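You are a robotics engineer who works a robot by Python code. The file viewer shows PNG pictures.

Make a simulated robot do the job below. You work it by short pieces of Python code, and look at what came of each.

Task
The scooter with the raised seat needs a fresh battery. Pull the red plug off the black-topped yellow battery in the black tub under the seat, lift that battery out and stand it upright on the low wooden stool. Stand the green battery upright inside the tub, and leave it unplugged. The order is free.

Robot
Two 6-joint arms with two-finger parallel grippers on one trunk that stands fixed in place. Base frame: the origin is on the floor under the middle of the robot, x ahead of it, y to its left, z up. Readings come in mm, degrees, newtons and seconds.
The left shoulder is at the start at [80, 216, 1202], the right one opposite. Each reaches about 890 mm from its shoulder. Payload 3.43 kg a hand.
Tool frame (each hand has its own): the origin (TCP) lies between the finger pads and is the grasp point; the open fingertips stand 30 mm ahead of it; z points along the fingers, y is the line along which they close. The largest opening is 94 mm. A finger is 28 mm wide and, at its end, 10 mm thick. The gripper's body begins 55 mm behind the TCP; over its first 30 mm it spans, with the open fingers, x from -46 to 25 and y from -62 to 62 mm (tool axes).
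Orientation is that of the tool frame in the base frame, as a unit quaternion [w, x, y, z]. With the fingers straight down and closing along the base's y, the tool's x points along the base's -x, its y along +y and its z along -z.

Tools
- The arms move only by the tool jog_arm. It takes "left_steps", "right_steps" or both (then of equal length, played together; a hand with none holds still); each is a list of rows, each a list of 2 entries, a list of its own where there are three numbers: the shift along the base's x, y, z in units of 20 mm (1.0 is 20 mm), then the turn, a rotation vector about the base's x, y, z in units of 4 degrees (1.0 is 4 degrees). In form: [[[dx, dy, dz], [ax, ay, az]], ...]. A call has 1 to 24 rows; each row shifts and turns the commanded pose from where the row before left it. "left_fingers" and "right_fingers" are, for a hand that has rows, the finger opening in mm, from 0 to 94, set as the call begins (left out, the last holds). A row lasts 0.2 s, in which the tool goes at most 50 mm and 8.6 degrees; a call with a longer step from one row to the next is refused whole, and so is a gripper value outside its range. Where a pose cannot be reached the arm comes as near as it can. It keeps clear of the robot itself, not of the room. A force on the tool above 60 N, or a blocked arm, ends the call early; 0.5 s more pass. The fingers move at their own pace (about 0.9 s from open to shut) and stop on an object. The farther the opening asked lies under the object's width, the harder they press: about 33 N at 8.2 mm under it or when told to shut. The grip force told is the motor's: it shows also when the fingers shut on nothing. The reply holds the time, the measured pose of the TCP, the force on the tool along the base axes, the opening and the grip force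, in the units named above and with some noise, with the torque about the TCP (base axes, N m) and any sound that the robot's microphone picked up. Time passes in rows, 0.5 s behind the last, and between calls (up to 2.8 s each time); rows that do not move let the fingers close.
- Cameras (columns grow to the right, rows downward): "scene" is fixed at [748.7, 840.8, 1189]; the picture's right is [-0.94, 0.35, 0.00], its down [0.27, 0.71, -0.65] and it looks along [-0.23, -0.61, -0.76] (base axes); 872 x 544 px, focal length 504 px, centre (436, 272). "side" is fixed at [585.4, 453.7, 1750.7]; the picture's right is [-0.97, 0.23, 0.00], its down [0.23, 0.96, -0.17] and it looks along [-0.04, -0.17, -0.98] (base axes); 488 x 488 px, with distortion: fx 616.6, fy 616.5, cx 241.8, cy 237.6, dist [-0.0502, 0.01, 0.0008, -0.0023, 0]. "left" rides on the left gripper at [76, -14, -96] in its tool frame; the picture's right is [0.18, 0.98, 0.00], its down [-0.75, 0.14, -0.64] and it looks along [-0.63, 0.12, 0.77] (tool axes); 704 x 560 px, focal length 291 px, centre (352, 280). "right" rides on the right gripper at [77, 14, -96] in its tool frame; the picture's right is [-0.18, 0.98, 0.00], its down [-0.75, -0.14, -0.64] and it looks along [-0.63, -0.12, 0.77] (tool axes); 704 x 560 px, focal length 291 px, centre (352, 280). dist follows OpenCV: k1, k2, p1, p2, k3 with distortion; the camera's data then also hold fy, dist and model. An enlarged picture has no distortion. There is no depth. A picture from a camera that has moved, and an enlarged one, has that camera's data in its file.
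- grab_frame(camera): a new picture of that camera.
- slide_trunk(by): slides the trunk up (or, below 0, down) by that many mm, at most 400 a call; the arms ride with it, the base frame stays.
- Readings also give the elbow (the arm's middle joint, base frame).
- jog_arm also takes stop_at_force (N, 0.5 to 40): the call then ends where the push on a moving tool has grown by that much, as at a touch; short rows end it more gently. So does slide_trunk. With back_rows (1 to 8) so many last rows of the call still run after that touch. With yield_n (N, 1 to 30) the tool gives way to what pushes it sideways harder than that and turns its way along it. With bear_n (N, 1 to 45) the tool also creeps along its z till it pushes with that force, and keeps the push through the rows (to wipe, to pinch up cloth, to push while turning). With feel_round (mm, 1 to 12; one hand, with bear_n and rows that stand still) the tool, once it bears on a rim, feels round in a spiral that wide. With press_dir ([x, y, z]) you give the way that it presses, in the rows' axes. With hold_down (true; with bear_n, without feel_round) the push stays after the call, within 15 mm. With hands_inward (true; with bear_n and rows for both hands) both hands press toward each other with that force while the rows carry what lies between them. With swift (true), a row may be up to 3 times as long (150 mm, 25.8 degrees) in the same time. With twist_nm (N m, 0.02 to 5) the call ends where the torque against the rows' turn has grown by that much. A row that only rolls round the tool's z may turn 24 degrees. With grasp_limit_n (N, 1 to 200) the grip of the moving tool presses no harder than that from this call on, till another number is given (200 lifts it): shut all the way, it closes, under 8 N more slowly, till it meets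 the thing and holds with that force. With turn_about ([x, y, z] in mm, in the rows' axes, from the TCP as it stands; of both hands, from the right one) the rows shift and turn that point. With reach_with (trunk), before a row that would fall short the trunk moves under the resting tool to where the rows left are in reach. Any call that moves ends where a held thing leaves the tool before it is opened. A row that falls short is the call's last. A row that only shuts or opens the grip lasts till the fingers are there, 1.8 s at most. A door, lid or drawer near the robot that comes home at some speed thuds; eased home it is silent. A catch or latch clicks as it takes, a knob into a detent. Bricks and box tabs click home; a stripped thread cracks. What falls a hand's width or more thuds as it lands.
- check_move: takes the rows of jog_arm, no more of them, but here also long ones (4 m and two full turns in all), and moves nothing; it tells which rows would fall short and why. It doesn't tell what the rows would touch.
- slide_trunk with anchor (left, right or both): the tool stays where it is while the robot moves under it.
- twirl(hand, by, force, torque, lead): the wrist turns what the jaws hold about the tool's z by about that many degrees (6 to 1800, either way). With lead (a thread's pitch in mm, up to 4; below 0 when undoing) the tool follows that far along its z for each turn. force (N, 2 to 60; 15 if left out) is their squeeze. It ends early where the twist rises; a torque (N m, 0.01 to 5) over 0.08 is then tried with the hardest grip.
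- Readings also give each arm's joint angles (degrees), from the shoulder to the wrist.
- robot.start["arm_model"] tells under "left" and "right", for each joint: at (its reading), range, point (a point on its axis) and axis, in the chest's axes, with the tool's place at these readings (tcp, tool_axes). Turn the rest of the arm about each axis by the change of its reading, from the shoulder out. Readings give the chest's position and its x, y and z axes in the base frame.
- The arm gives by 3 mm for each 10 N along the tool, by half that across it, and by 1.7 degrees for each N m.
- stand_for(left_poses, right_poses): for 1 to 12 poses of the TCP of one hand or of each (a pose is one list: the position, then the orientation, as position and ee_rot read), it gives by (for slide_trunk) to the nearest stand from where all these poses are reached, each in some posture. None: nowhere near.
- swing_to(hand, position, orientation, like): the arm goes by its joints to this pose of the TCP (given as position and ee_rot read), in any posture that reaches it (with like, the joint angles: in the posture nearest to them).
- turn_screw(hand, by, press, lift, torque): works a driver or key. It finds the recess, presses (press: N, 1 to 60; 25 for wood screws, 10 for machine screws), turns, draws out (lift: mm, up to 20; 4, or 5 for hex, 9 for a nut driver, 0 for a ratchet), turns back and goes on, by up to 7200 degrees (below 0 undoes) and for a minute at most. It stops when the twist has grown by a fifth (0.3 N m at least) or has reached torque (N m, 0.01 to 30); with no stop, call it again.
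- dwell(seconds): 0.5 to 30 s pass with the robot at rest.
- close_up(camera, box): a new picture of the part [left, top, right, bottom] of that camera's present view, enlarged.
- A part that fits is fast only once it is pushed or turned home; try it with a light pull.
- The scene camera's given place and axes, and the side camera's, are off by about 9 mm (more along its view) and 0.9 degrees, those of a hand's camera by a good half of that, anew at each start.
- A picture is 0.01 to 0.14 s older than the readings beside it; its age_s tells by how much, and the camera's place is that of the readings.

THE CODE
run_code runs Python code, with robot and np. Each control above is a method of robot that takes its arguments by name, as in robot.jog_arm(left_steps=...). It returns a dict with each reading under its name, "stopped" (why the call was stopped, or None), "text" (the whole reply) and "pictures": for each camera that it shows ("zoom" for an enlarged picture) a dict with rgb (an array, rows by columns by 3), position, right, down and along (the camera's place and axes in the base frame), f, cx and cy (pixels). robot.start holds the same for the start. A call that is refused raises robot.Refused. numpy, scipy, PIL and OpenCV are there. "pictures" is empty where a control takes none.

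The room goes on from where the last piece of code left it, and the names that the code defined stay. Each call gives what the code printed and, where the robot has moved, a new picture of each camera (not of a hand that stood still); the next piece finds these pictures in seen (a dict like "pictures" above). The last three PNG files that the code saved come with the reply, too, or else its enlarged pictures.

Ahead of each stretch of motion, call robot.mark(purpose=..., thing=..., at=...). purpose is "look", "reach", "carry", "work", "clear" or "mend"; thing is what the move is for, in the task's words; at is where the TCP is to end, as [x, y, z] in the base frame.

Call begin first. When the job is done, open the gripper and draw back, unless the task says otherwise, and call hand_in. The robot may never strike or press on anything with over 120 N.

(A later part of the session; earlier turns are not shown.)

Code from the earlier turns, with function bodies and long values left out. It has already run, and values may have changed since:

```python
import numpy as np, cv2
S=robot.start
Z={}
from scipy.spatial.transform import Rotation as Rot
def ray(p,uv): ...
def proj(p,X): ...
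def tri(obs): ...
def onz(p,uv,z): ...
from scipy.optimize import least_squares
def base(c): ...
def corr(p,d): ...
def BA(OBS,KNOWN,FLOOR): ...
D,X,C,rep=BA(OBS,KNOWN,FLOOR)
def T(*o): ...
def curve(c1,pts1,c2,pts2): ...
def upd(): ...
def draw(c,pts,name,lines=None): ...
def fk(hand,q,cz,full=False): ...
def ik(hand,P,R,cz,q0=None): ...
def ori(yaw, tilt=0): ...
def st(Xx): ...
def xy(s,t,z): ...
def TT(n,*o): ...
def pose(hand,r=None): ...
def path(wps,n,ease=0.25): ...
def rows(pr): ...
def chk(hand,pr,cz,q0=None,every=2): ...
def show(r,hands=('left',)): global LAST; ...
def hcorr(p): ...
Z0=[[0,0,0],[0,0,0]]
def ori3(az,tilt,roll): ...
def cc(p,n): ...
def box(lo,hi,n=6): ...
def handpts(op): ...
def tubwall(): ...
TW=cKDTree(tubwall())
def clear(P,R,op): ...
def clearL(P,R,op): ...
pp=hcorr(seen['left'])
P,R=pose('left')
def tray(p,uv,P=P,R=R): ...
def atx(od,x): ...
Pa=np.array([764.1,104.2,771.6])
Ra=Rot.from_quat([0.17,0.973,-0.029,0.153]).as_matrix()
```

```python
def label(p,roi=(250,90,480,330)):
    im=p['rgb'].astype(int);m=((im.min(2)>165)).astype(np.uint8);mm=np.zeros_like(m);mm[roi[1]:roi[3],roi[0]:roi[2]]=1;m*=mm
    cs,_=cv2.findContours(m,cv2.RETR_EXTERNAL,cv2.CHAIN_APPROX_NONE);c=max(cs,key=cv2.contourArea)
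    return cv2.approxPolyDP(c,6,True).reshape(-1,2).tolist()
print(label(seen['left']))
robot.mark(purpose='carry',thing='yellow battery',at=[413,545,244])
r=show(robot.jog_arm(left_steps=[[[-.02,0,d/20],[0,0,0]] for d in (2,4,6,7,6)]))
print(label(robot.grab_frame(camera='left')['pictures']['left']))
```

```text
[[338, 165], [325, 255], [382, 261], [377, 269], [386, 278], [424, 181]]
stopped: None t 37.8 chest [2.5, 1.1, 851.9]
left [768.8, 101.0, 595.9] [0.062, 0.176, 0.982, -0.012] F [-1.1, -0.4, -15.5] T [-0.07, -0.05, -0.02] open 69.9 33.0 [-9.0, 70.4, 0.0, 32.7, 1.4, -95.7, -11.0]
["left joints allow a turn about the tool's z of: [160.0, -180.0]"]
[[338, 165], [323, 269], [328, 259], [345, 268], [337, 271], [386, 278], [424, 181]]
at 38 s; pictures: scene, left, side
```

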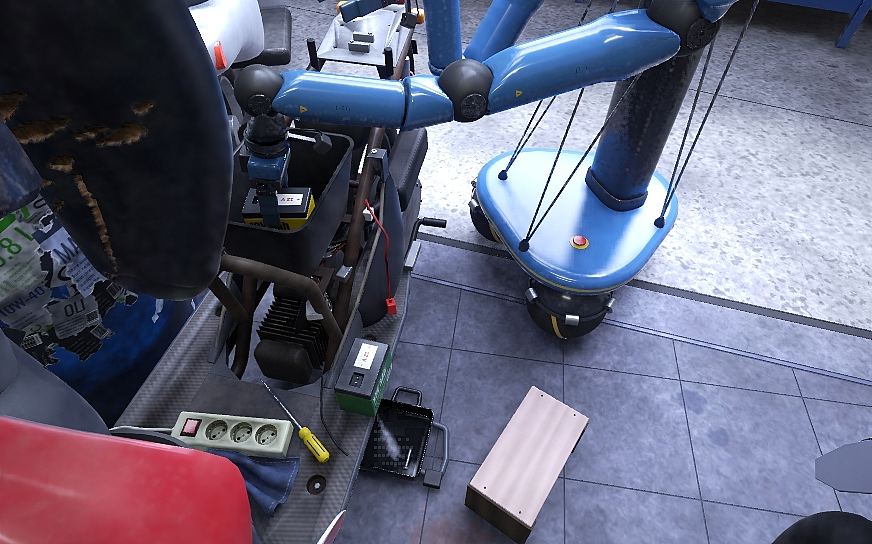

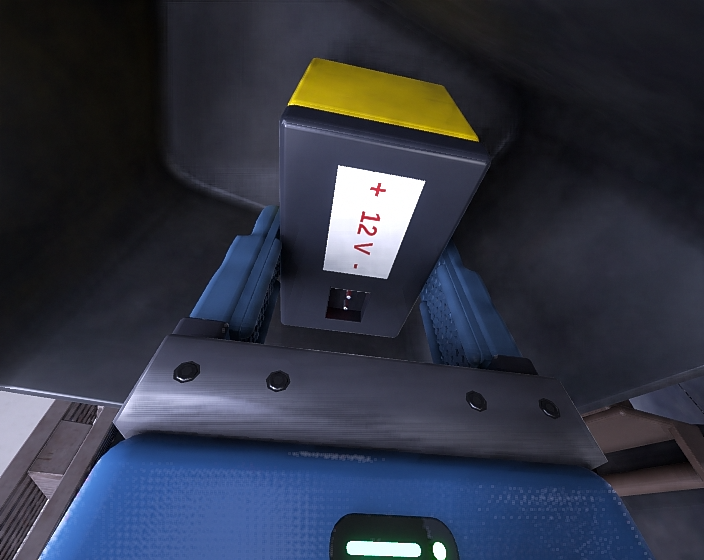

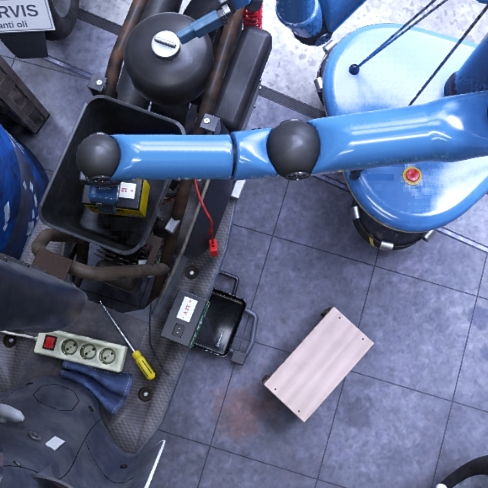

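```python
P,R=pose('left')
def yawed(R,a): return Rot.from_euler('z',a,degrees=True).as_matrix()@R
RO_=ori(-20.3,7.7)
def batt(P,R,Rg=RO_,dz=8,h=85):
    b=box([-57,-35.5,-dz-h],[57,35.5,-dz],9)  # level frame along battery
    Rl=Rot.from_euler('z',-20.3,degrees=True).as_matrix()
    return (R@Rg.T@Rl@b.T).T+P
for up in (170,200,230):
    cz=851.9+up;P1=P+[0,0,up]
    W=[(P1,R),(xy(550,450,min(P1[2]-8,765)),yawed(RO_,12)),(xy(605,300,650),yawed(RO_,28)),(np.array([413,545,244+cz-855+25]),yawed(RO_,54))]
    pl=path(W,24);print('cz',cz)
    chk('left',pl,cz,every=4)
    print([round(float(TW.query(batt(P_,R_.as_matrix()))[0].min())) for P_,R_ in zip(*pl)][:14])
```

```text
cz 1021.9
max step 40.4 3.1
0 [768.8 101.  765.9] st [503.6 589.2] [ -9.   70.9   0.   31.3   1.5 -95.1 -11.1] 0.0
4 [735.4 141.9 764.8] st [519.7 538.9] [  -6.    59.1    0.    55.9    1.4 -107.7   -9.7] 0.0
6 [696.4 190.6 760.9] st [539.3 479.7] [  -2.    50.7    0.    72.3    1.4 -115.    -8.5] 2.8
7 [674.8 218.2 757.5] st [550.7 446.6] [   0.6   46.1    0.    79.2    1.4 -115.    -7.9] 15.7
8 [654.8 244.7 746.8] st [561.9 415.4] [   3.3   41.7    0.    85.2    1.3 -115.    -7.4] 21.6
9 [636.  270.2 727. ] st [573.  385.7] [   6.    37.4    0.    89.3    1.2 -115.    -7. ] 20.2
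10 [617.8 295.  701.8] st [583.9 356.9] [   8.7   33.7    0.    91.9    1.1 -115.    -6.7] 14.1
11 [599.8 319.2 675. ] st [594.4 328.6] [  11.6   30.5    0.    93.3    1.1 -115.    -6.6] 5.4
12 [581.4 343.1 650.4] st [604.4 300.2] [  14.6   27.5    0.    94.2    1.  -114.1   -6.5] 0.0
16 [506.6 436.1 558.7] st [641.5 186.8] [  27.8   17.1    0.    93.2    1.2 -102.7   -8.2] 0.0
20 [437.9 516.9 469.6] st [671.8  85.3] [ 40.7  13.5   0.   82.1   1.4 -88.1 -10.8] 0.0
24 [413.  545.  435.9] st [681.8  49.1] [ 45.4  14.    0.   75.3   1.6 -81.8 -11.8] 0.0
[51, 53, 48, 42, 41, 39, 37, 34, 23, 30, 59, 88, 118, 150]
cz 1051.9
max step 38.5 3.0
0 [768.8 101.  795.9] st [503.6 589.2] [ -9.   70.9   0.   31.3   1.5 -95.1 -11.1] 0.0
4 [736.6 140.5 790.4] st [519.2 540.7] [  -6.1   59.     0.    55.1    1.4 -106.9   -9.7] 0.0
7 [677.9 214.4 765.5] st [549.1 451.2] [   0.2   45.5    0.    77.6    1.3 -115.    -8.1] 3.0
8 [658.4 239.9 751.2] st [559.9 421. ] [   2.8   41.2    0.    82.7    1.2 -115.    -7.6] 6.8
9 [640.3 264.4 730.9] st [570.5 392.4] [   5.3   37.3    0.    86.3    1.2 -115.    -7.2] 4.9
12 [587.7 335.1 657.9] st [601.1 309.9] [  13.6   26.7    0.    91.2    1.  -110.3   -6.5] 0.0
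16 [512.  429.4 571.9] st [638.8 195. ] [ 26.8  16.8   0.   90.5   1.1 -99.7  -7.8] 0.0
20 [439.9 514.4 494. ] st [670.9  88.3] [ 40.3  13.5   0.   81.1   1.4 -87.1 -10.6] 0.0
24 [413.  545.  465.9] st [681.8  49.1] [ 45.4  14.    0.   75.3   1.6 -81.8 -11.8] 0.0
[77, 78, 75, 70, 67, 61, 52, 42, 27, 24, 51, 78, 108, 139]
cz 1081.9
max step 37.1 3.1
0 [768.8 101.  825.9] st [503.6 589.2] [ -9.   70.9   0.   31.3   1.5 -95.1 -11.1] 0.0
4 [739.1 137.4 810.1] st [517.9 544.5] [  -6.4   59.     0.    53.3    1.4 -105.    -9.8] 0.0
8 [664.3 232.1 753. ] st [556.5 430.2] [   2.    40.4    0.    79.4    1.2 -112.2   -7.8] 0.0
12 [594.1 326.7 664.7] st [597.6 319.8] [  12.5   26.2    0.    87.7    1.  -106.2   -6.6] 0.0
16 [517.1 423.  585.7] st [636.3 202.8] [ 25.8  16.7   0.   87.7   1.  -96.8  -7.6] 0.0
20 [441.6 512.3 518.8] st [670.   90.9] [ 40.   13.6   0.   80.1   1.4 -86.1 -10.4] 0.0
24 [413.  545.  495.9] st [681.8  49.1] [ 45.4  14.    0.   75.3   1.6 -81.8 -11.8] 0.0
[106, 106, 102, 94, 86, 76, 63, 47, 29, 16, 41, 69, 97, 128]
at 38 s; pictures: none, as the robot has not moved
```

```python
r=show(robot.slide_trunk(by=230))
P,R=pose('left');cz=r['chest position'][2]
RS=yawed(ori(-20.3,7.9),54)
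W=[(P,R),(xy(545,455,783),yawed(RO_,11)),(xy(590,330,700),yawed(RO_,25)),(np.array([412,544.5,497.]),RS)]
pl=path(W,24,ease=.28)
chk('left',pl,cz,every=6)
cl=[round(float(TW.query(batt(P_,R_.as_matrix()))[0].min())) for P_,R_ in zip(*pl)];print(cl)
ck=robot.check_move(left_steps=rows(pl))['text'];print(ck)
if not r['stopped'] and r['left_force'][2]<-12 and min(cl)>25 and 'every row' in ck:
    r=show(robot.jog_arm(left_steps=rows(pl)))
```

```text
stopped: None t 41.4 chest [3.4, -0.7, 1078.7]
left [769.6, 101.1, 823.3] [0.062, 0.176, 0.982, -0.012] F [0.4, 0.1, -14.3] T [0.0, -0.03, -0.01] open 69.9 32.8 [-9.0, 70.2, 0.0, 33.4, 1.4, -96.2, -11.0]
max step 38.8 3.4
0 [769.6 101.1 823.3] st [504.2 589.8] [ -9.   71.3   0.   30.5   1.5 -94.7 -11.1] 0.0
6 [704.  177.2 798.1] st [532.2 493.4] [  -3.1   50.6    0.    68.8    1.4 -112.    -8.9] 0.0
8 [661.4 230.4 770. ] st [553.5 428.7] [   1.8   41.3    0.    81.5    1.2 -115.    -7.7] 1.2
12 [583.8 332.8 684.9] st [597.1 307.9] [  13.4   26.1    0.    92.3    0.9 -110.7   -6.1] 0.0
18 [465.5 480.4 556.8] st [656.3 128.3] [ 35.   13.6   0.   87.5   1.3 -93.3  -9.5] 0.0
24 [412.  544.5 497. ] st [680.8  48.5] [ 45.4  13.7   0.   76.6   1.6 -82.6 -11.8] 0.0
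[103, 103, 101, 96, 91, 84, 74, 62, 46, 32, 48, 78, 109, 142, 175, 209, 245, 282, 319, 351, 377, 397, 412, 420, 423]
every row is in reach
stopped: None t 47.2 chest [1.5, 2.7, 1078.8]
left [411.7, 544.7, 499.4] [0.07, -0.29, 0.954, 0.023] F [0.1, 0.3, -15.6] T [0.01, -0.05, 0.02] open 69.9 33.0 [45.4, 13.0, 0.0, 78.0, 1.5, -82.7, -11.6]
["left joints allow a turn about the tool's z of: [160.0, -180.0]"]
at 47 s; pictures: scene, right, left, side
```

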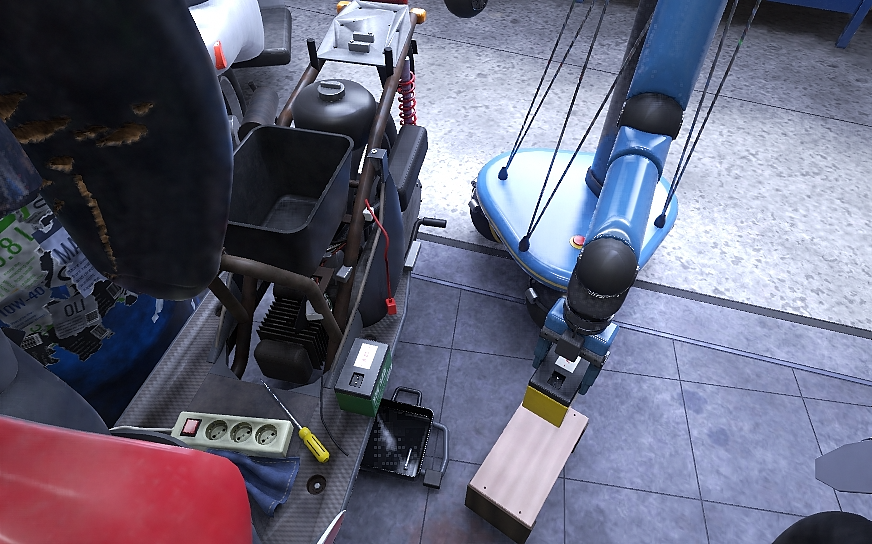

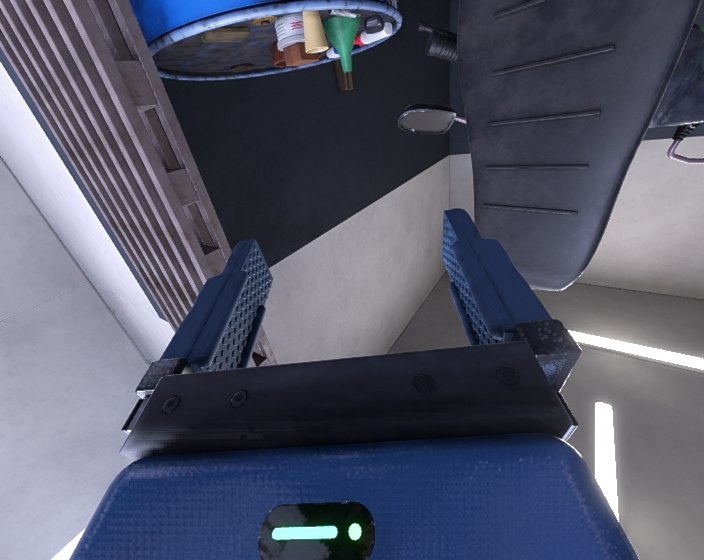

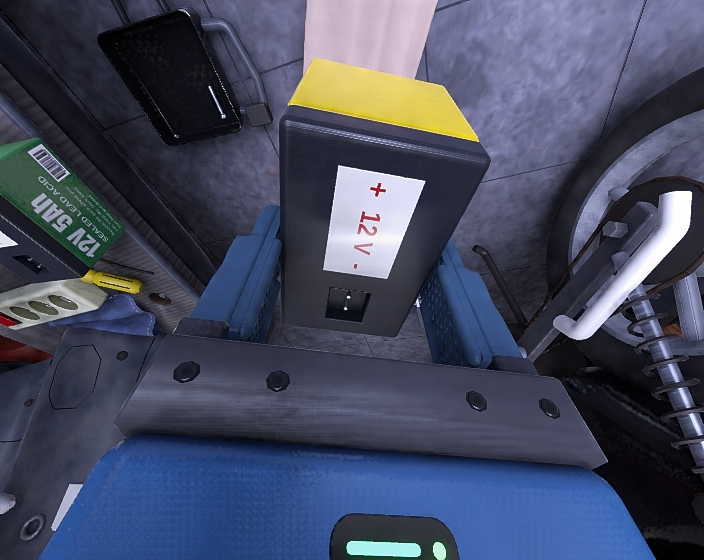

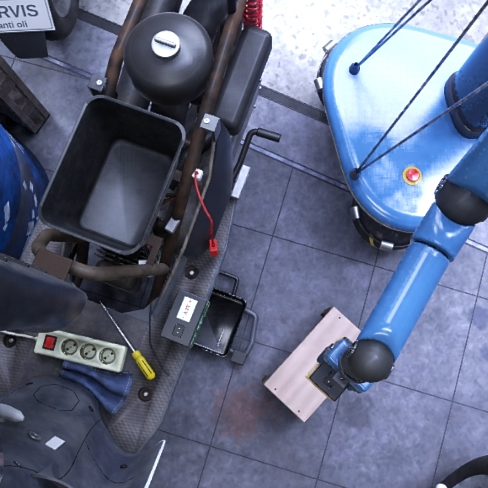

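```python
Z['side_empty']=robot.close_up(camera='side',box=[30,85,220,275])['pictures']['zoom']
r=show(robot.slide_trunk(by=-232))
P,R=pose('left')
if not r['stopped']:
    n=int(np.ceil((P[2]-236)/4))
    r=show(robot.jog_arm(left_steps=[[[0,0,-.2],[0,0,0]]]*n,stop_at_force=9))
Z['s2']=robot.close_up(camera='scene',box=[430,340,650,544])['pictures']['zoom']
```

```text
stopped: None t 50.6 chest [0.6, 0.9, 851.1]
left [409.9, 544.8, 267.7] [0.07, -0.29, 0.954, 0.023] F [0.1, 0.2, -15.0] T [0.01, -0.02, -0.01] open 69.9 33.5 [45.4, 13.0, 0.0, 77.5, 1.5, -82.0, -11.7]
stopped: stopped in row 8 (left hand): the force on the tool changed by as much as was asked; the commanded pose now lies on the row's line, as far along as the tool got t 52.9 chest [0.3, 0.5, 850.9]
left [411.6, 543.4, 242.7] [0.069, -0.292, 0.954, 0.018] F [-0.4, 0.3, -11.7] T [0.01, -0.08, 0.01] open 69.8 33.0 [45.6, 13.9, 0.0, 71.6, 1.9, -77.5, -11.9]
["left joints allow a turn about the tool's z of: [160.0, -180.0]", "stopped in row 8 (left hand): the force on the tool changed by as much as was asked; the commanded pose now lies on the row's line, as far along as the tool got"]
at 53 s; pictures: scene, right, left, side, 080_zoom.png, 083_zoom.png
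```

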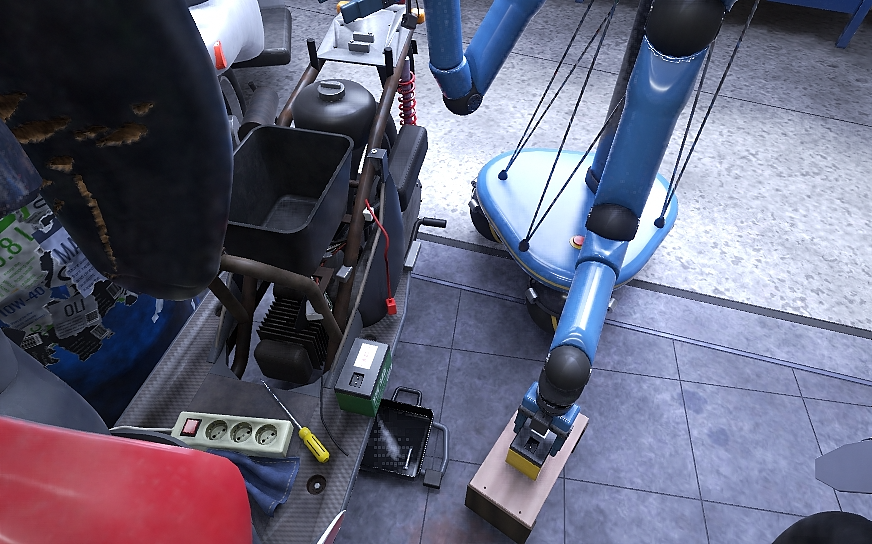

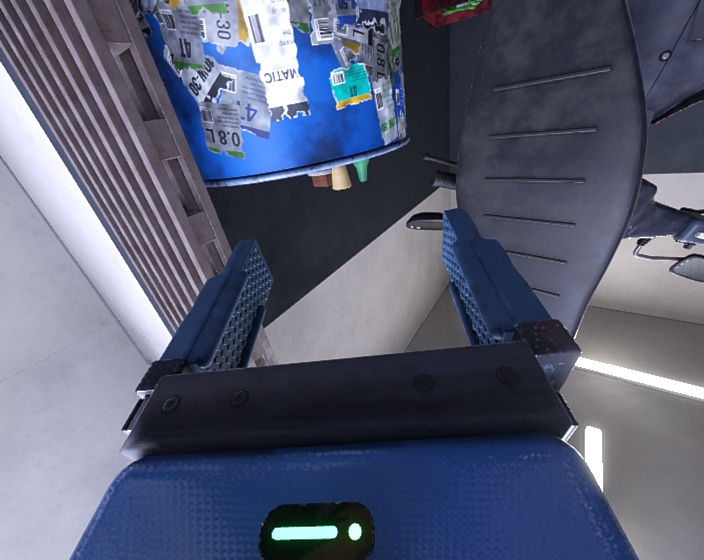

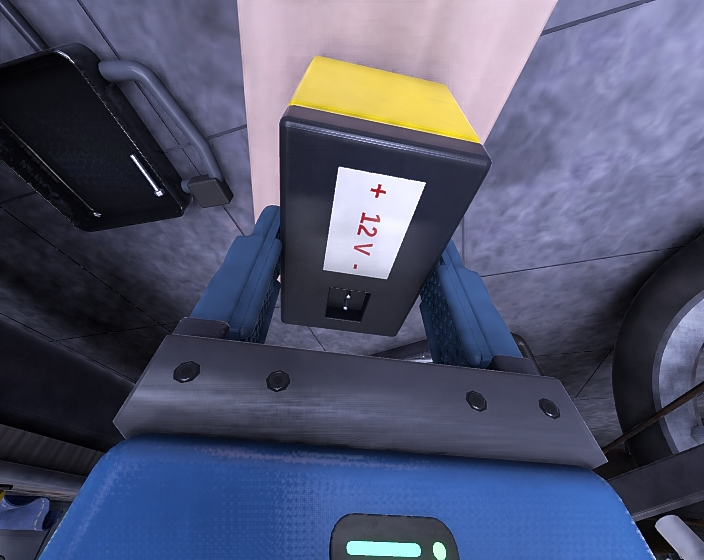

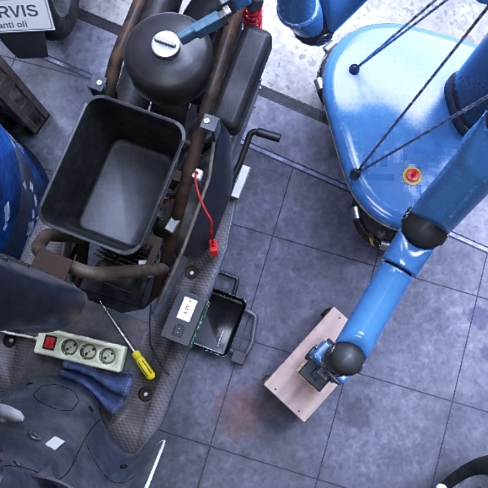

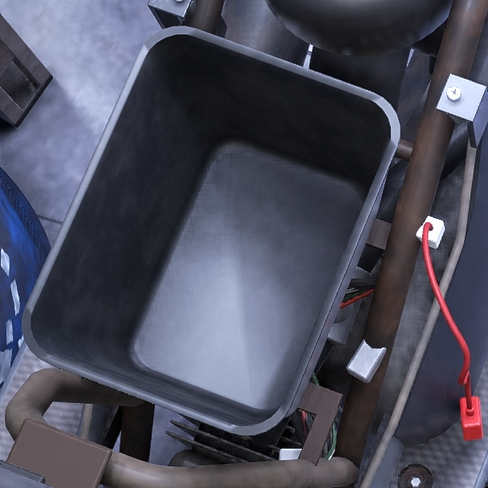

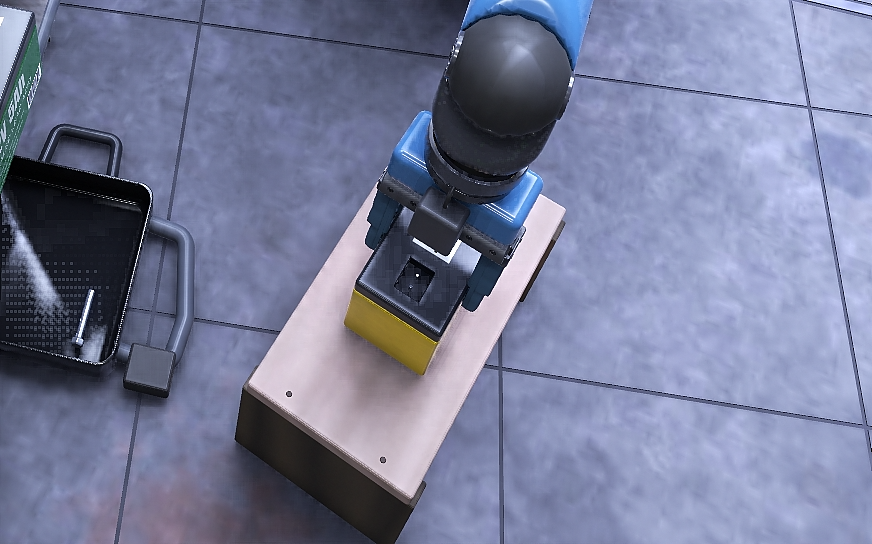

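```python
r=show(robot.jog_arm(left_steps=[[[0,0,-.18],[0,0,0]]]))
P,R=pose('left')
RG=ori(55.3,8);dg=np.array([np.cos(np.radians(55.3)),np.sin(np.radians(55.3)),0])
GG=np.array([703.8,365.3,394.5])-1.5*dg
if r['left_force'][2]>-8:
    robot.mark(purpose='clear',thing='yellow battery',at=(P+[0,0,60]).round().tolist())
    r=show(robot.jog_arm(left_steps=[Z0],left_fingers=94))
    P,R=pose('left')
    W=[(P,R),(P+[0,0,60],R),(np.array([500,490,425]),ori(42,10)),(np.array([640,403,478]),ori(52,10)),(GG+[0,0,62],RG)]
    pl=path(W,17,ease=.28);chk('left',pl,851,every=4)
    print([clearL(P_,R_.as_matrix(),94) for P_,R_ in zip(*pl)])
    ck=robot.check_move(left_steps=rows(pl))['text'];print(ck)
    if 'every row' in ck:
        robot.mark(purpose='reach',thing='green battery',at=GG.round().tolist())
        r=show(robot.jog_arm(left_steps=rows(pl)))
C['l5']=hcorr(robot.close_up(camera='left',box=[240,40,520,263])['pictures']['zoom'])
Z['s2']=robot.close_up(camera='scene',box=[430,340,650,544])['pictures']['zoom']
```

```text
stopped: None t 53.4 chest [-0.3, -0.2, 851.8]
left [412.0, 543.7, 242.7] [0.069, -0.291, 0.954, 0.019] F [-0.8, -1.3, -6.5] T [-0.04, 0.04, -0.03] open 69.8 33.0 [45.6, 14.1, 0.0, 71.2, 1.9, -77.3, -12.0]
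["left joints allow a turn about the tool's z of: [160.0, -180.0]"]
stopped: None t 55.8 chest [-0.4, -0.4, 851.6]
left [410.8, 544.3, 241.0] [0.071, -0.291, 0.954, 0.022] F [-0.6, 1.3, 0.1] T [0.01, 0.03, 0.01] open 93.8 0.0 [45.5, 13.8, 0.0, 71.5, 1.7, -76.8, -11.8]
["left joints allow a turn about the tool's z of: [160.0, -180.0]"]
max step 43.4 2.2
0 [410.8 544.3 241. ] st [680.   47.6] [ 45.5  13.9   0.   71.1   1.7 -76.7 -11.9] 0.0
4 [410.9 544.2 305.3] st [680.   47.8] [ 45.5  12.8   0.   84.2   1.6 -88.6 -11.3] 0.0
8 [496.5 492.1 422.6] st [683.  147.9] [  32.9   20.4    0.    94.5   -1.6 -105.1    8.3] 0.0
12 [619.9 415.5 476.5] st [686.  293.1] [  18.4   35.6    0.    79.2   -5.5 -106.3   30.3] 0.0
16 [699.6 366.1 458.3] st [688.1 386.8] [ 11.8  48.8   0.   51.7  -5.6 -94.5  42.6] 0.0
17 [702.9 364.1 456.5] st [688.2 390.7] [ 11.6  49.5   0.   49.8  -5.5 -93.6  43.1] 0.0
[314, 315, 314, 315, 314, 304, 283, 259, 235, 213, 184, 151, 124, 106, 99, 94, 92, 92]
every row is in reach
stopped: None t 59.7 chest [-0.4, -0.4, 851.6]
left [703.8, 363.5, 453.2] [0.061, -0.461, 0.885, 0.034] F [-0.3, 0.5, 0.3] T [0.0, -0.03, 0.02] open 93.8 0.1 [11.6, 50.0, 0.0, 48.6, -5.6, -93.0, 42.8]
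["left joints allow a turn about the tool's z of: [210.0, -130.0]"]
at 60 s; pictures: scene, left, side, 089_zoom.png, 090_zoom.png
```

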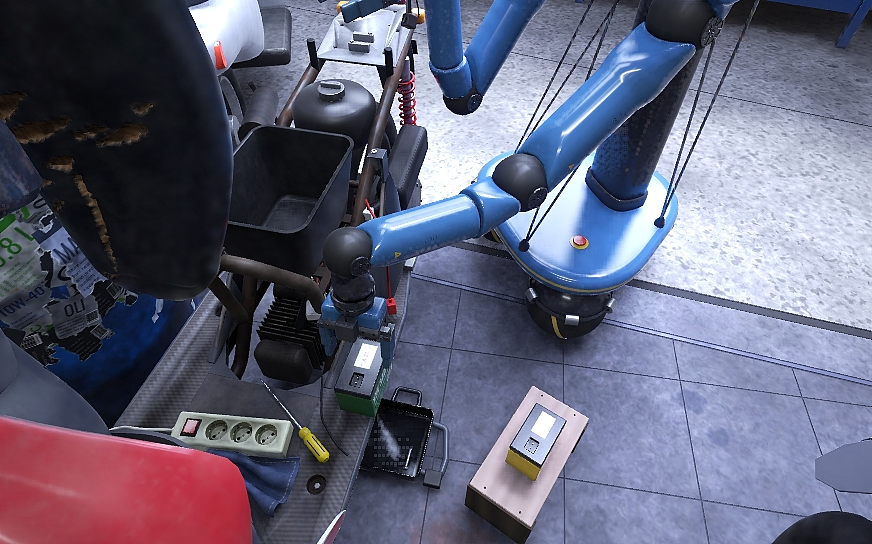

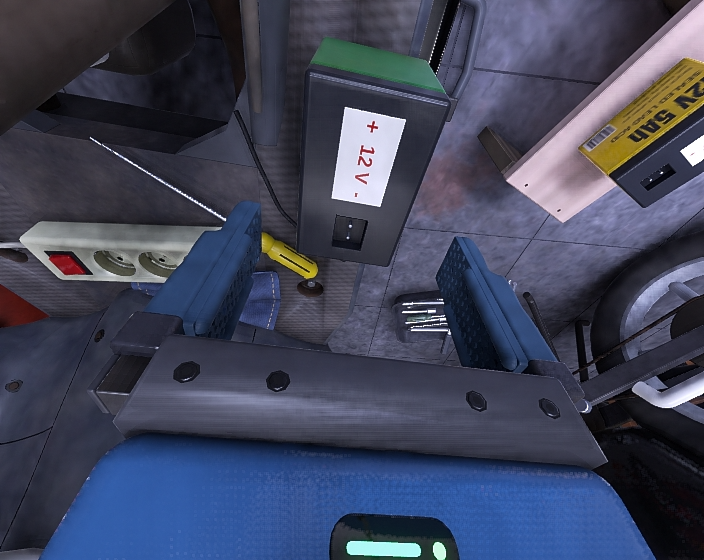

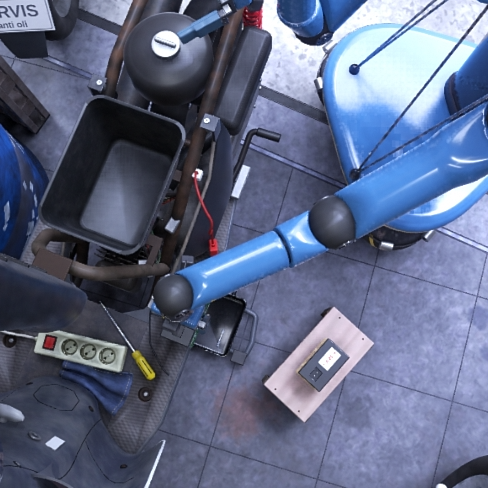

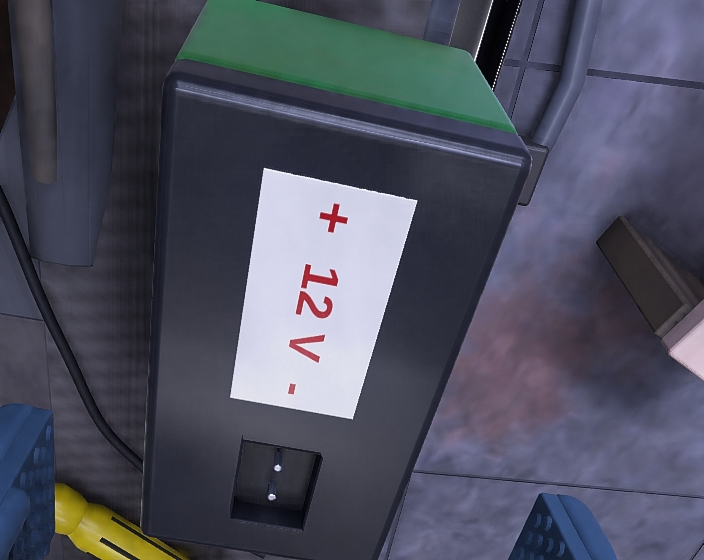

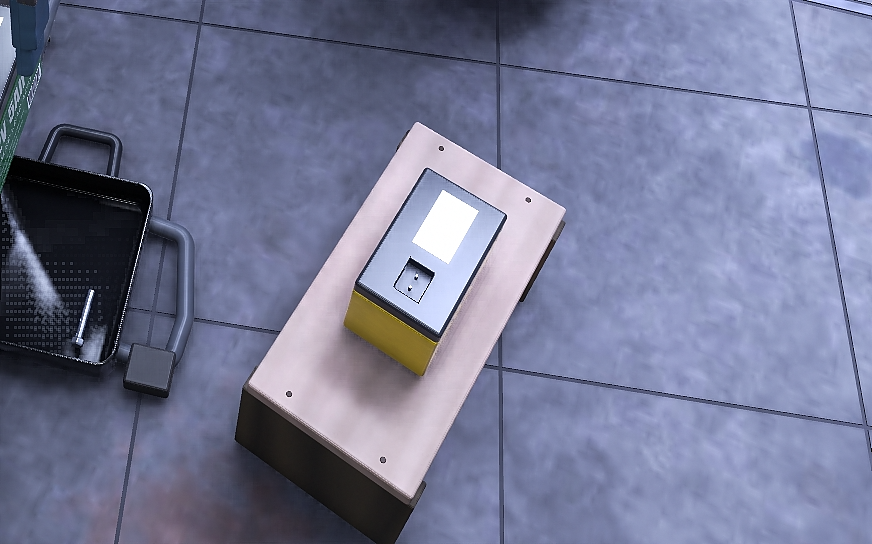

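```python
def fitlabel(p,uvs,x0):
    loc=np.array([[-25,-15,0],[-25,15,0],[25,15,0],[25,-15,0]])
    def f(x):
        Rz=Rot.from_euler('z',x[3],degrees=True).as_matrix()
        return np.concatenate([proj(p,Rz@l+x[:3])-np.array(uv) for l,uv in zip(loc,uvs)])
    s=least_squares(f,x0);return s.x,np.abs(s.fun).max()
xo,e=fitlabel(C['l3'],[(312,85),(473,114),(402,295),(284,278)],[750,110,565,-20]);print(xo,e)
xg,e=fitlabel(C['l5'],[(264,168),(417,200),(353,419),(230,398)],[692,349,387,55]);print(xg,e)
rel=Rot.from_euler('z',-xo[3],degrees=True).apply(np.array([771.7,100.2,572.1])-xo[:3]);print('tcp rel label (old grip)',rel)
print('same grip on green',xg[:3]+Rot.from_euler('z',xg[3],degrees=True).apply(rel), 'planned',GG)
```

```text
[752.9 108.1 563.8 -19.9] 0.3065431944229431
[692.6 349.  385.3  55.1] 0.3953500568487698
tcp rel label (old grip) [20.4 -1.1  8.3]
same grip on green [705.2 365.1 393.7] planned [702.9 364.1 394.5]
at 60 s; pictures: none, as the robot has not moved
```

```python
GG=np.array([702.9,363.6,394.3]);RG=ori(55.1,8)
pl=path([pose('left'),(GG,RG)],6,ease=.45)
r=show(robot.jog_arm(left_steps=rows(pl)))
P,R=pose('left')
if not r['stopped'] and np.linalg.norm(P-GG)<3.5:
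    r=show(robot.jog_arm(left_steps=[Z0],left_fingers=0))
C['l6']=hcorr(robot.close_up(camera='left',box=[170,120,550,422])['pictures']['zoom'])
```

```text
stopped: None t 61.2 chest [-0.3, -0.5, 851.6]
left [703.4, 363.4, 394.8] [0.061, -0.465, 0.883, 0.032] F [-0.1, 0.5, 0.1] T [0.01, -0.06, -0.03] open 93.8 0.1 [11.6, 50.5, 0.0, 36.9, -5.5, -81.6, 44.4]
["left joints allow a turn about the tool's z of: [210.0, -120.0]"]
stopped: None t 62.7 chest [-0.2, -0.5, 851.6]
left [703.8, 363.3, 395.1] [0.061, -0.465, 0.883, 0.032] F [2.0, -1.2, 0.5] T [-0.06, 0.02, -0.01] open 70.2 32.7 [11.6, 50.6, 0.0, 36.8, -5.5, -81.6, 44.4]
["left joints allow a turn about the tool's z of: [210.0, -120.0]"]
at 63 s; pictures: scene, left, side, 094_zoom.png
```

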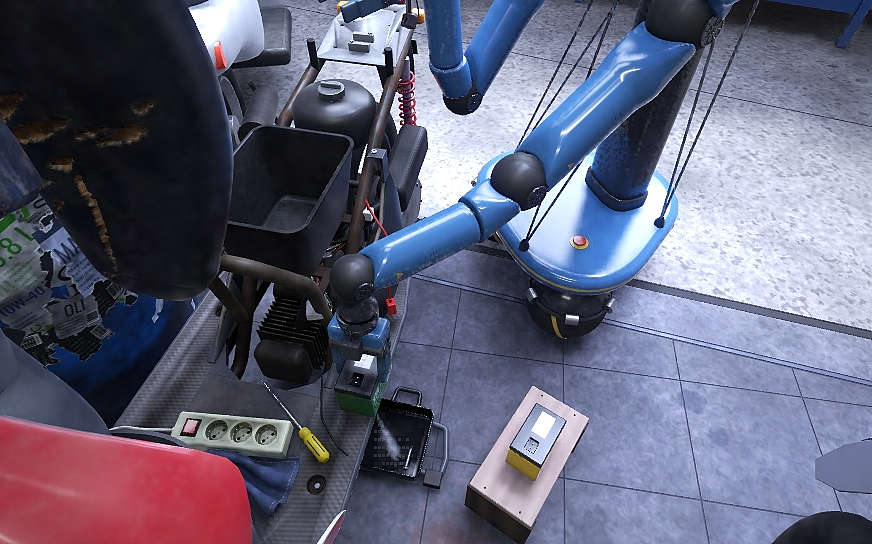

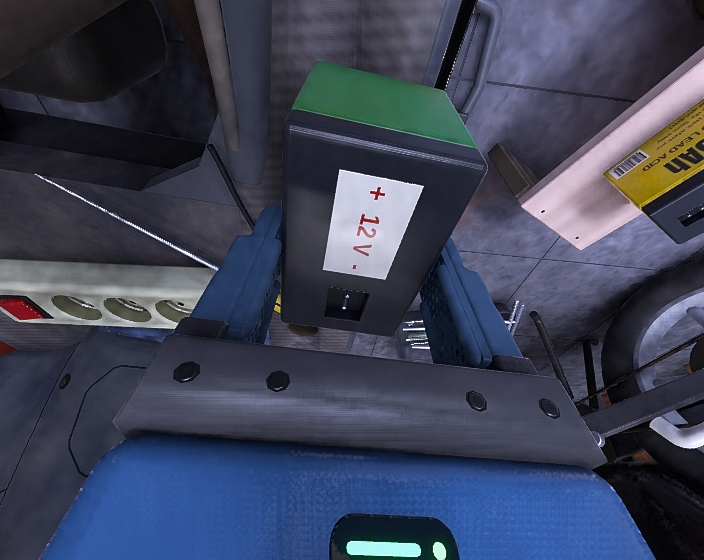

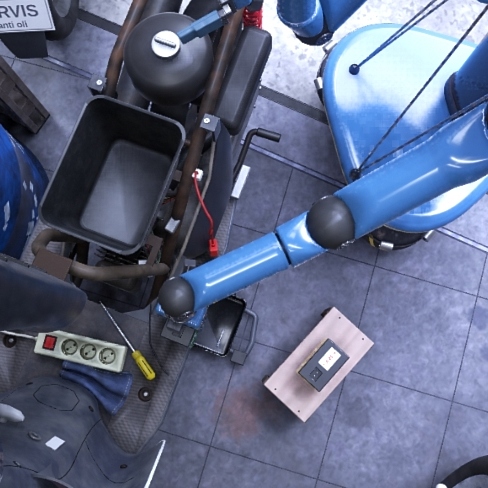

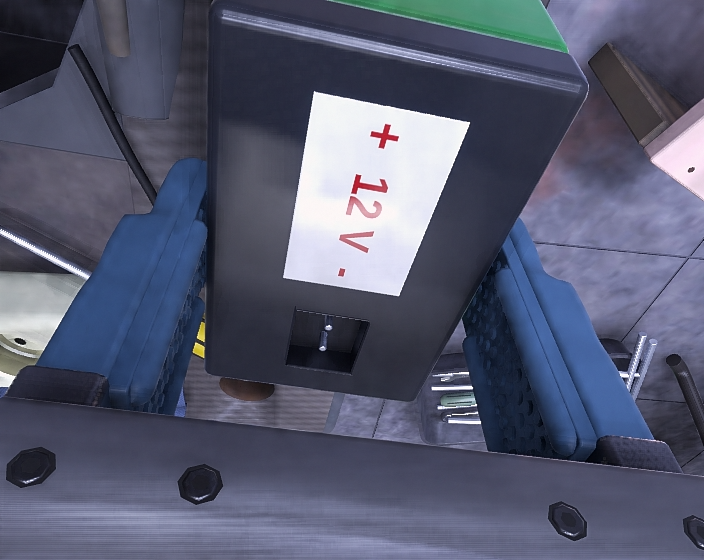

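```python
# seat underside from the right hand camera at two trunk heights
RR0=pose('right',S)[1];dRt=np.r_[RR0.T@D['right'][:3],RR0.T@D['right'][3:]]
Rr=pose('right')[1];pa=corr(robot.grab_frame(camera='right')['pictures']['right'],np.r_[Rr@dRt[:3],Rr@dRt[3:]])
pb=dict(pa);pb['position']=pa['position']+[0,0,227]
for a in [(610,68),(597,130),(584,181),(575,225)]:
    Xx,e=tri([(pa,a),(C['right'],(683,513))]);print(a,st(Xx),np.array(e))
for a,b in [((584,181),(613,48)),((575,225),(600,114)),((597,130),(613,48)),((584,181),(600,114)),((575,225),(613,48))]:
    Xx,e=tri([(pa,a),(pb,b)]);print(a,b,st(Xx),np.array(e))
P,R=pose('left')
def battg(P,R):
    b=box([-57,-35.5,-95],[57,35.5,-9],9);Rl=Rot.from_euler('z',55.1,degrees=True).as_matrix()
    return (R@RG.T@Rl@b.T).T+P
RT=ori(57,8.2)
for cz in (1060,1080,1100):
    up=cz-851.6
    P1=xy(655,380,745-up)
    print('cz',cz,ik('left',P1,RG,851.6))
    W=[(xy(655,380,745),RG),(xy(580,435,765),RG),(xy(510,520,772),RT),(xy(486,580,770),RT)]
    pl=path(W,12);chk('left',pl,cz,every=3)
    print([round(float(TW.query(battg(P_,R_.as_matrix()))[0].min())) for P_,R_ in zip(*pl)])
for s_ in (486,495,505):
    Pf=xy(s_,581,573);print(s_,clear(Pf,RT,86),round(float(TW.query(battg(Pf,RT))[0].min())),ik('left',Pf,RT,880))
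```

```text
(610, 68) [694.4 530.8 773.1] [1.2 1.2]
(597, 130) [565.3 490.6 809. ] [24.6 24.6]
(584, 181) [464.9 460.4 828.6] [38.5 38.5]
(575, 225) [396.1 439.  839. ] [46.5 46.5]
(584, 181) (613, 48) [929.2 573.7 974.5] [0. 0.]
(575, 225) (600, 114) [ 940.2  574.  1077.3] [0.5 0.5]
(597, 130) (613, 48) [1517.4  673.3  958.7] [2.6 2.6]
(584, 181) (600, 114) [1563.   681.9 1141.8] [1.9 1.9]
(575, 225) (613, 48) [692.8 532.2 980.8] [0.4 0.4]
cz 1060 (array([  10. ,   46.4,    0. ,   70.5,   -6.1, -111.2,   42.6]), 1.7502689191942778e-13)
max step 30.7 0.5
0 [675.4 341.8 745. ] st [654.5 379.7] [  10.    46.4    0.    70.5   -6.1 -111.2   42.6] 0.0
3 [676.8 297.6 756.6] st [618.2 405. ] [   5.7   46.4    0.    72.8   -6.6 -113.8   46.4] 0.0
5 [681.8 239.4 766. ] st [572.2 440.9] [  -0.    47.4    0.    72.5   -7.3 -115.    51.9] 1.1
6 [688.2 210.1 768.7] st [551.1 462.3] [  -2.9   48.8    0.    70.3   -7.6 -114.7   55.2] 0.0
9 [723.  127.2 771.8] st [500.6 536.5] [ -10.2   57.8    0.    52.6   -7.9 -107.1   64.7] 0.0
12 [750.9  91.2 770. ] st [485.6 579.6] [-12.8  69.2   0.   28.7  -7.7 -95.   69. ] 0.0
[72, 70, 63, 53, 44, 40, 43, 45, 46, 47, 57, 67, 71]
cz 1080 (array([  10. ,   45.2,    0. ,   69.1,   -6. , -108.5,   42.9]), 2.812881343378765e-13)
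max step 30.7 0.5
0 [675.4 341.8 745. ] st [654.5 379.7] [  10.    45.2    0.    69.1   -6.  -108.5   42.9] 0.0
3 [676.8 297.6 756.6] st [618.2 405. ] [   5.7   45.     0.    71.6   -6.5 -111.3   46.7] 0.0
6 [688.2 210.1 768.7] st [551.1 462.3] [  -2.9   47.5    0.    69.2   -7.4 -112.2   55.6] 0.0
9 [723.  127.2 771.8] st [500.6 536.5] [ -10.2   56.7    0.    51.1   -7.8 -104.6   65.1] 0.0
12 [750.9  91.2 770. ] st [485.6 579.6] [-12.8  69.3   0.   24.8  -7.7 -91.3  69.5] 0.0
[72, 70, 63, 53, 44, 40, 43, 45, 46, 47, 57, 67, 71]
cz 1100 (array([  10. ,   44.1,    0. ,   67.4,   -5.9, -105.8,   43.2]), 2.767062765622627e-13)
max step 30.7 0.5
0 [675.4 341.8 745. ] st [654.5 379.7] [  10.    44.1    0.    67.4   -5.9 -105.8   43.2] 0.0
3 [676.8 297.6 756.6] st [618.2 405. ] [   5.7   43.9    0.    70.    -6.4 -108.6   47.1] 0.0
6 [688.2 210.1 768.7] st [551.1 462.3] [  -2.9   46.2    0.    67.7   -7.3 -109.6   55.9] 0.0
9 [723.  127.2 771.8] st [500.6 536.5] [ -10.2   55.9    0.    49.3   -7.7 -101.9   65.4] 0.0
12 [750.9  91.2 770. ] st [485.6 579.6] [-12.8  71.3   0.   16.9  -7.7 -85.5  70.3] 0.0
[72, 70, 63, 53, 44, 40, 43, 45, 46, 47, 57, 67, 71]
486 {'cam': 40.2, 'body': 28.5, 'fing': 22.6} 33 (array([-12.9,  69.9,   0. ,  24.1,  -7.7, -91.2,  69.5]), 4.380943957931577e-12)
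495 {'cam': 46.2, 'body': 28.5, 'fing': 22.6} 32 (array([-12.2,  73.6,   0. ,  16.3,  -7.7, -87. ,  69.4]), 2.3586332866050793e-13)
505 {'cam': 53.0, 'body': 28.5, 'fing': 22.6} 23 (array([-11.4,  75.4,   0. ,  12.5,  -7.6, -84.4,  68.9]), 2.266016161700595)
at 63 s; pictures: none, as the robot has not moved
```

```python
P,R=pose('left')
PT=xy(482,578,573)
robot.mark(purpose='carry',thing='green battery',at=PT.round().tolist())
pl=path([(P,R),(P+[0,0,30],R),(xy(660,382,525),RG)],9,ease=.45)
print([clearL(P_,R_.as_matrix(),70) for P_,R_ in zip(*pl)])
r=show(robot.jog_arm(left_steps=rows(pl)))
lb=label(robot.grab_frame(camera='left')['pictures']['left']);print(lb)
ok=(not r['stopped']) and r['left_force'][2]<-11 and r['left_opening']>68.5 and min(np.linalg.norm(np.array(lb)-[340,169],axis=1))<4
print(ok)
if ok:
    r=show(robot.slide_trunk(by=222))
    P,R=pose('left');cz=r['chest position'][2]
    W=[(P,R),(xy(582,435,765),RG),(xy(508,520,771),RT),(xy(482,578,770),RT)]
    pl=path(W,14,ease=.35);chk('left',pl,cz,every=4)
    cl=[round(float(TW.query(battg(P_,R_.as_matrix()))[0].min())) for P_,R_ in zip(*pl)];print(cl)
    ck=robot.check_move(left_steps=rows(pl))['text'];print(ck)
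    if not r['stopped'] and min(cl)>25 and 'every row' in ck:
        r=show(robot.jog_arm(left_steps=rows(pl)))
```

```text
[78, 79, 80, 83, 87, 95, 105, 111, 115, 117]
stopped: None t 65.5 chest [1.2, 1.2, 850.4]
left [678.0, 344.3, 526.0] [0.061, -0.46, 0.885, 0.03] F [0.4, -0.4, -14.5] T [-0.02, -0.01, 0.03] open 70.2 33.2 [10.4, 46.4, 0.0, 68.9, -5.8, -109.5, 42.4]
["left joints allow a turn about the tool's z of: [210.0, -130.0]"]
[[339, 169], [323, 269], [385, 278], [422, 185]]
True
stopped: None t 68.8 chest [2.7, 1.2, 1074.0]
left [678.4, 345.9, 746.2] [0.061, -0.46, 0.885, 0.03] F [0.5, 0.5, -15.3] T [-0.03, 0.04, 0.0] open 70.2 32.5 [10.4, 46.4, 0.0, 68.9, -5.8, -109.5, 42.4]
max step 30.7 0.5
0 [678.4 345.9 746.2] st [659.6 380. ] [  10.5   46.3    0.    68.4   -5.6 -108.9   42.4] 0.0
4 [679.4 297.6 757.8] st [619.6 407.1] [   5.8   45.9    0.    71.2   -6.4 -111.8   46.6] 0.0
8 [696.9 182.5 769.9] st [532.8 484.6] [  -5.5   49.9    0.    65.7   -7.7 -111.6   58.7] 0.0
12 [739.3  98.8 770.4] st [485.7 565.7] [-12.4  63.2   0.   38.7  -7.8 -98.9  68. ] 0.0
14 [747.1  88.9 770. ] st [481.6 577.6] [-13.1  67.3   0.   30.2  -7.7 -94.6  69.3] 0.0
[73, 71, 67, 60, 52, 44, 40, 42, 44, 45, 45, 52, 61, 67, 69]
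every row is in reach
stopped: None t 71.9 chest [2.2, 0.2, 1073.0]
left [747.8, 90.0, 770.2] [0.061, -0.474, 0.878, 0.037] F [-0.4, 0.2, -15.2] T [0.0, 0.01, -0.03] open 70.2 32.9 [-13.2, 67.2, 0.0, 31.2, -7.9, -95.8, 68.9]
["left joints allow a turn about the tool's z of: [240.0, -100.0]"]
at 72 s; pictures: scene, right, left, side
```

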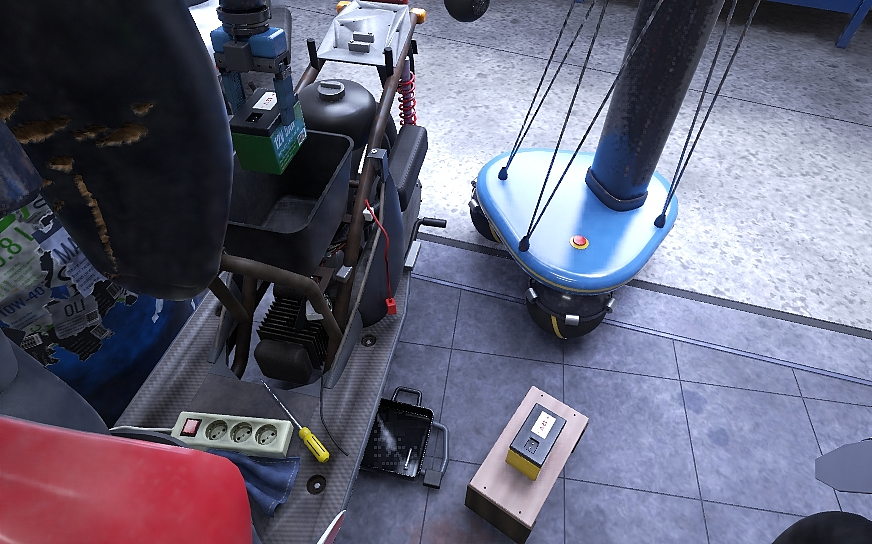

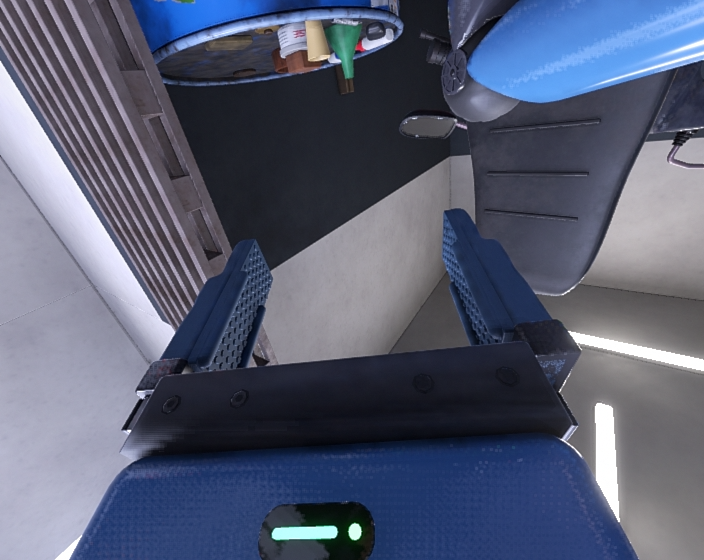

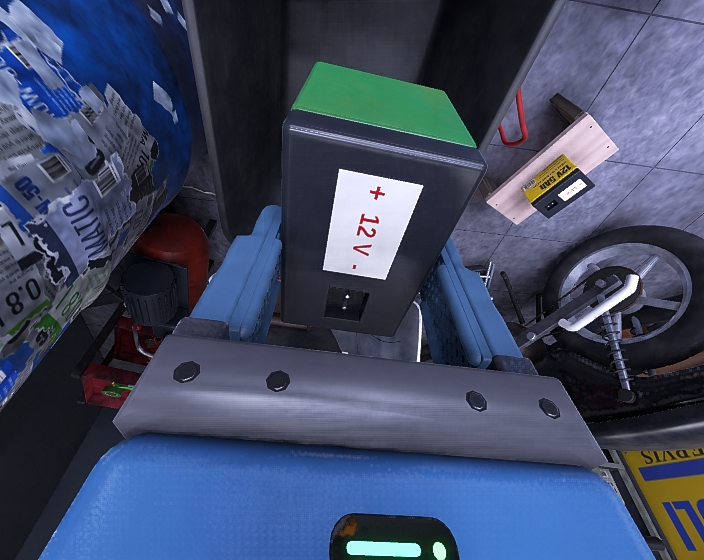

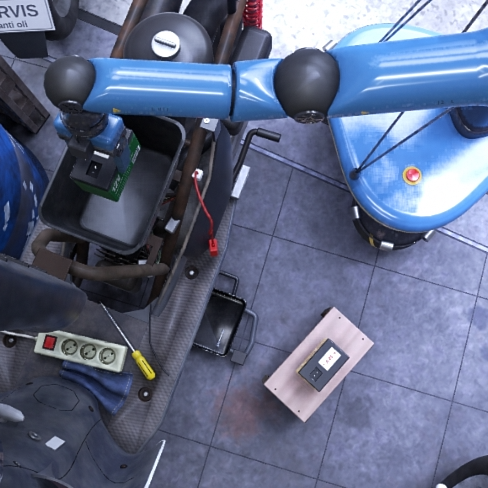

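```python
P,R=pose('left')
print([ (clear(P-[0,0,d],R,70),round(float(TW.query(battg(P-[0,0,d],R))[0].min()))) for d in (60,120,195)])
r=show(robot.slide_trunk(by=-177))
P,R=pose('left')
if not r['stopped']:
    n=int(np.ceil((P[2]-562)/3.5))
    r=show(robot.jog_arm(left_steps=[[[0,0,-.175],[0,0,0]]]*n,stop_at_force=13))
Z['s2']=robot.close_up(camera='scene',box=[200,120,392,240])['pictures']['zoom']
```

```text
[({'cam': 163.4, 'body': 133.4, 'fing': 64.8}, 50), ({'cam': 105.2, 'body': 75.6, 'fing': 39.6}, 40), ({'cam': 40.0, 'body': 26.3, 'fing': 27.9}, 29)]
stopped: None t 74.6 chest [0.6, 0.1, 897.3]
left [746.4, 89.5, 595.8] [0.061, -0.474, 0.878, 0.037] F [0.2, 0.4, -16.6] T [-0.04, 0.01, 0.01] open 70.2 33.1 [-13.1, 67.3, 0.0, 31.1, -7.9, -95.7, 68.9]
stopped: stopped in row 10 (left hand): the force on the tool changed by as much as was asked; the commanded pose now lies on the row's line, as far along as the tool got t 77.0 chest [0.6, 0.1, 897.1]
left [747.5, 87.5, 572.9] [0.064, -0.474, 0.878, 0.032] F [0.5, 0.1, -11.4] T [0.03, -0.18, -0.02] open 70.1 32.9 [-13.1, 66.6, 0.0, 28.6, -7.6, -91.9, 69.4]
["left joints allow a turn about the tool's z of: [240.0, -100.0]", "stopped in row 10 (left hand): the force on the tool changed by as much as was asked; the commanded pose now lies on the row's line, as far along as the tool got"]
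at 77 s; pictures: scene, right, left, side, 105_zoom.png
```

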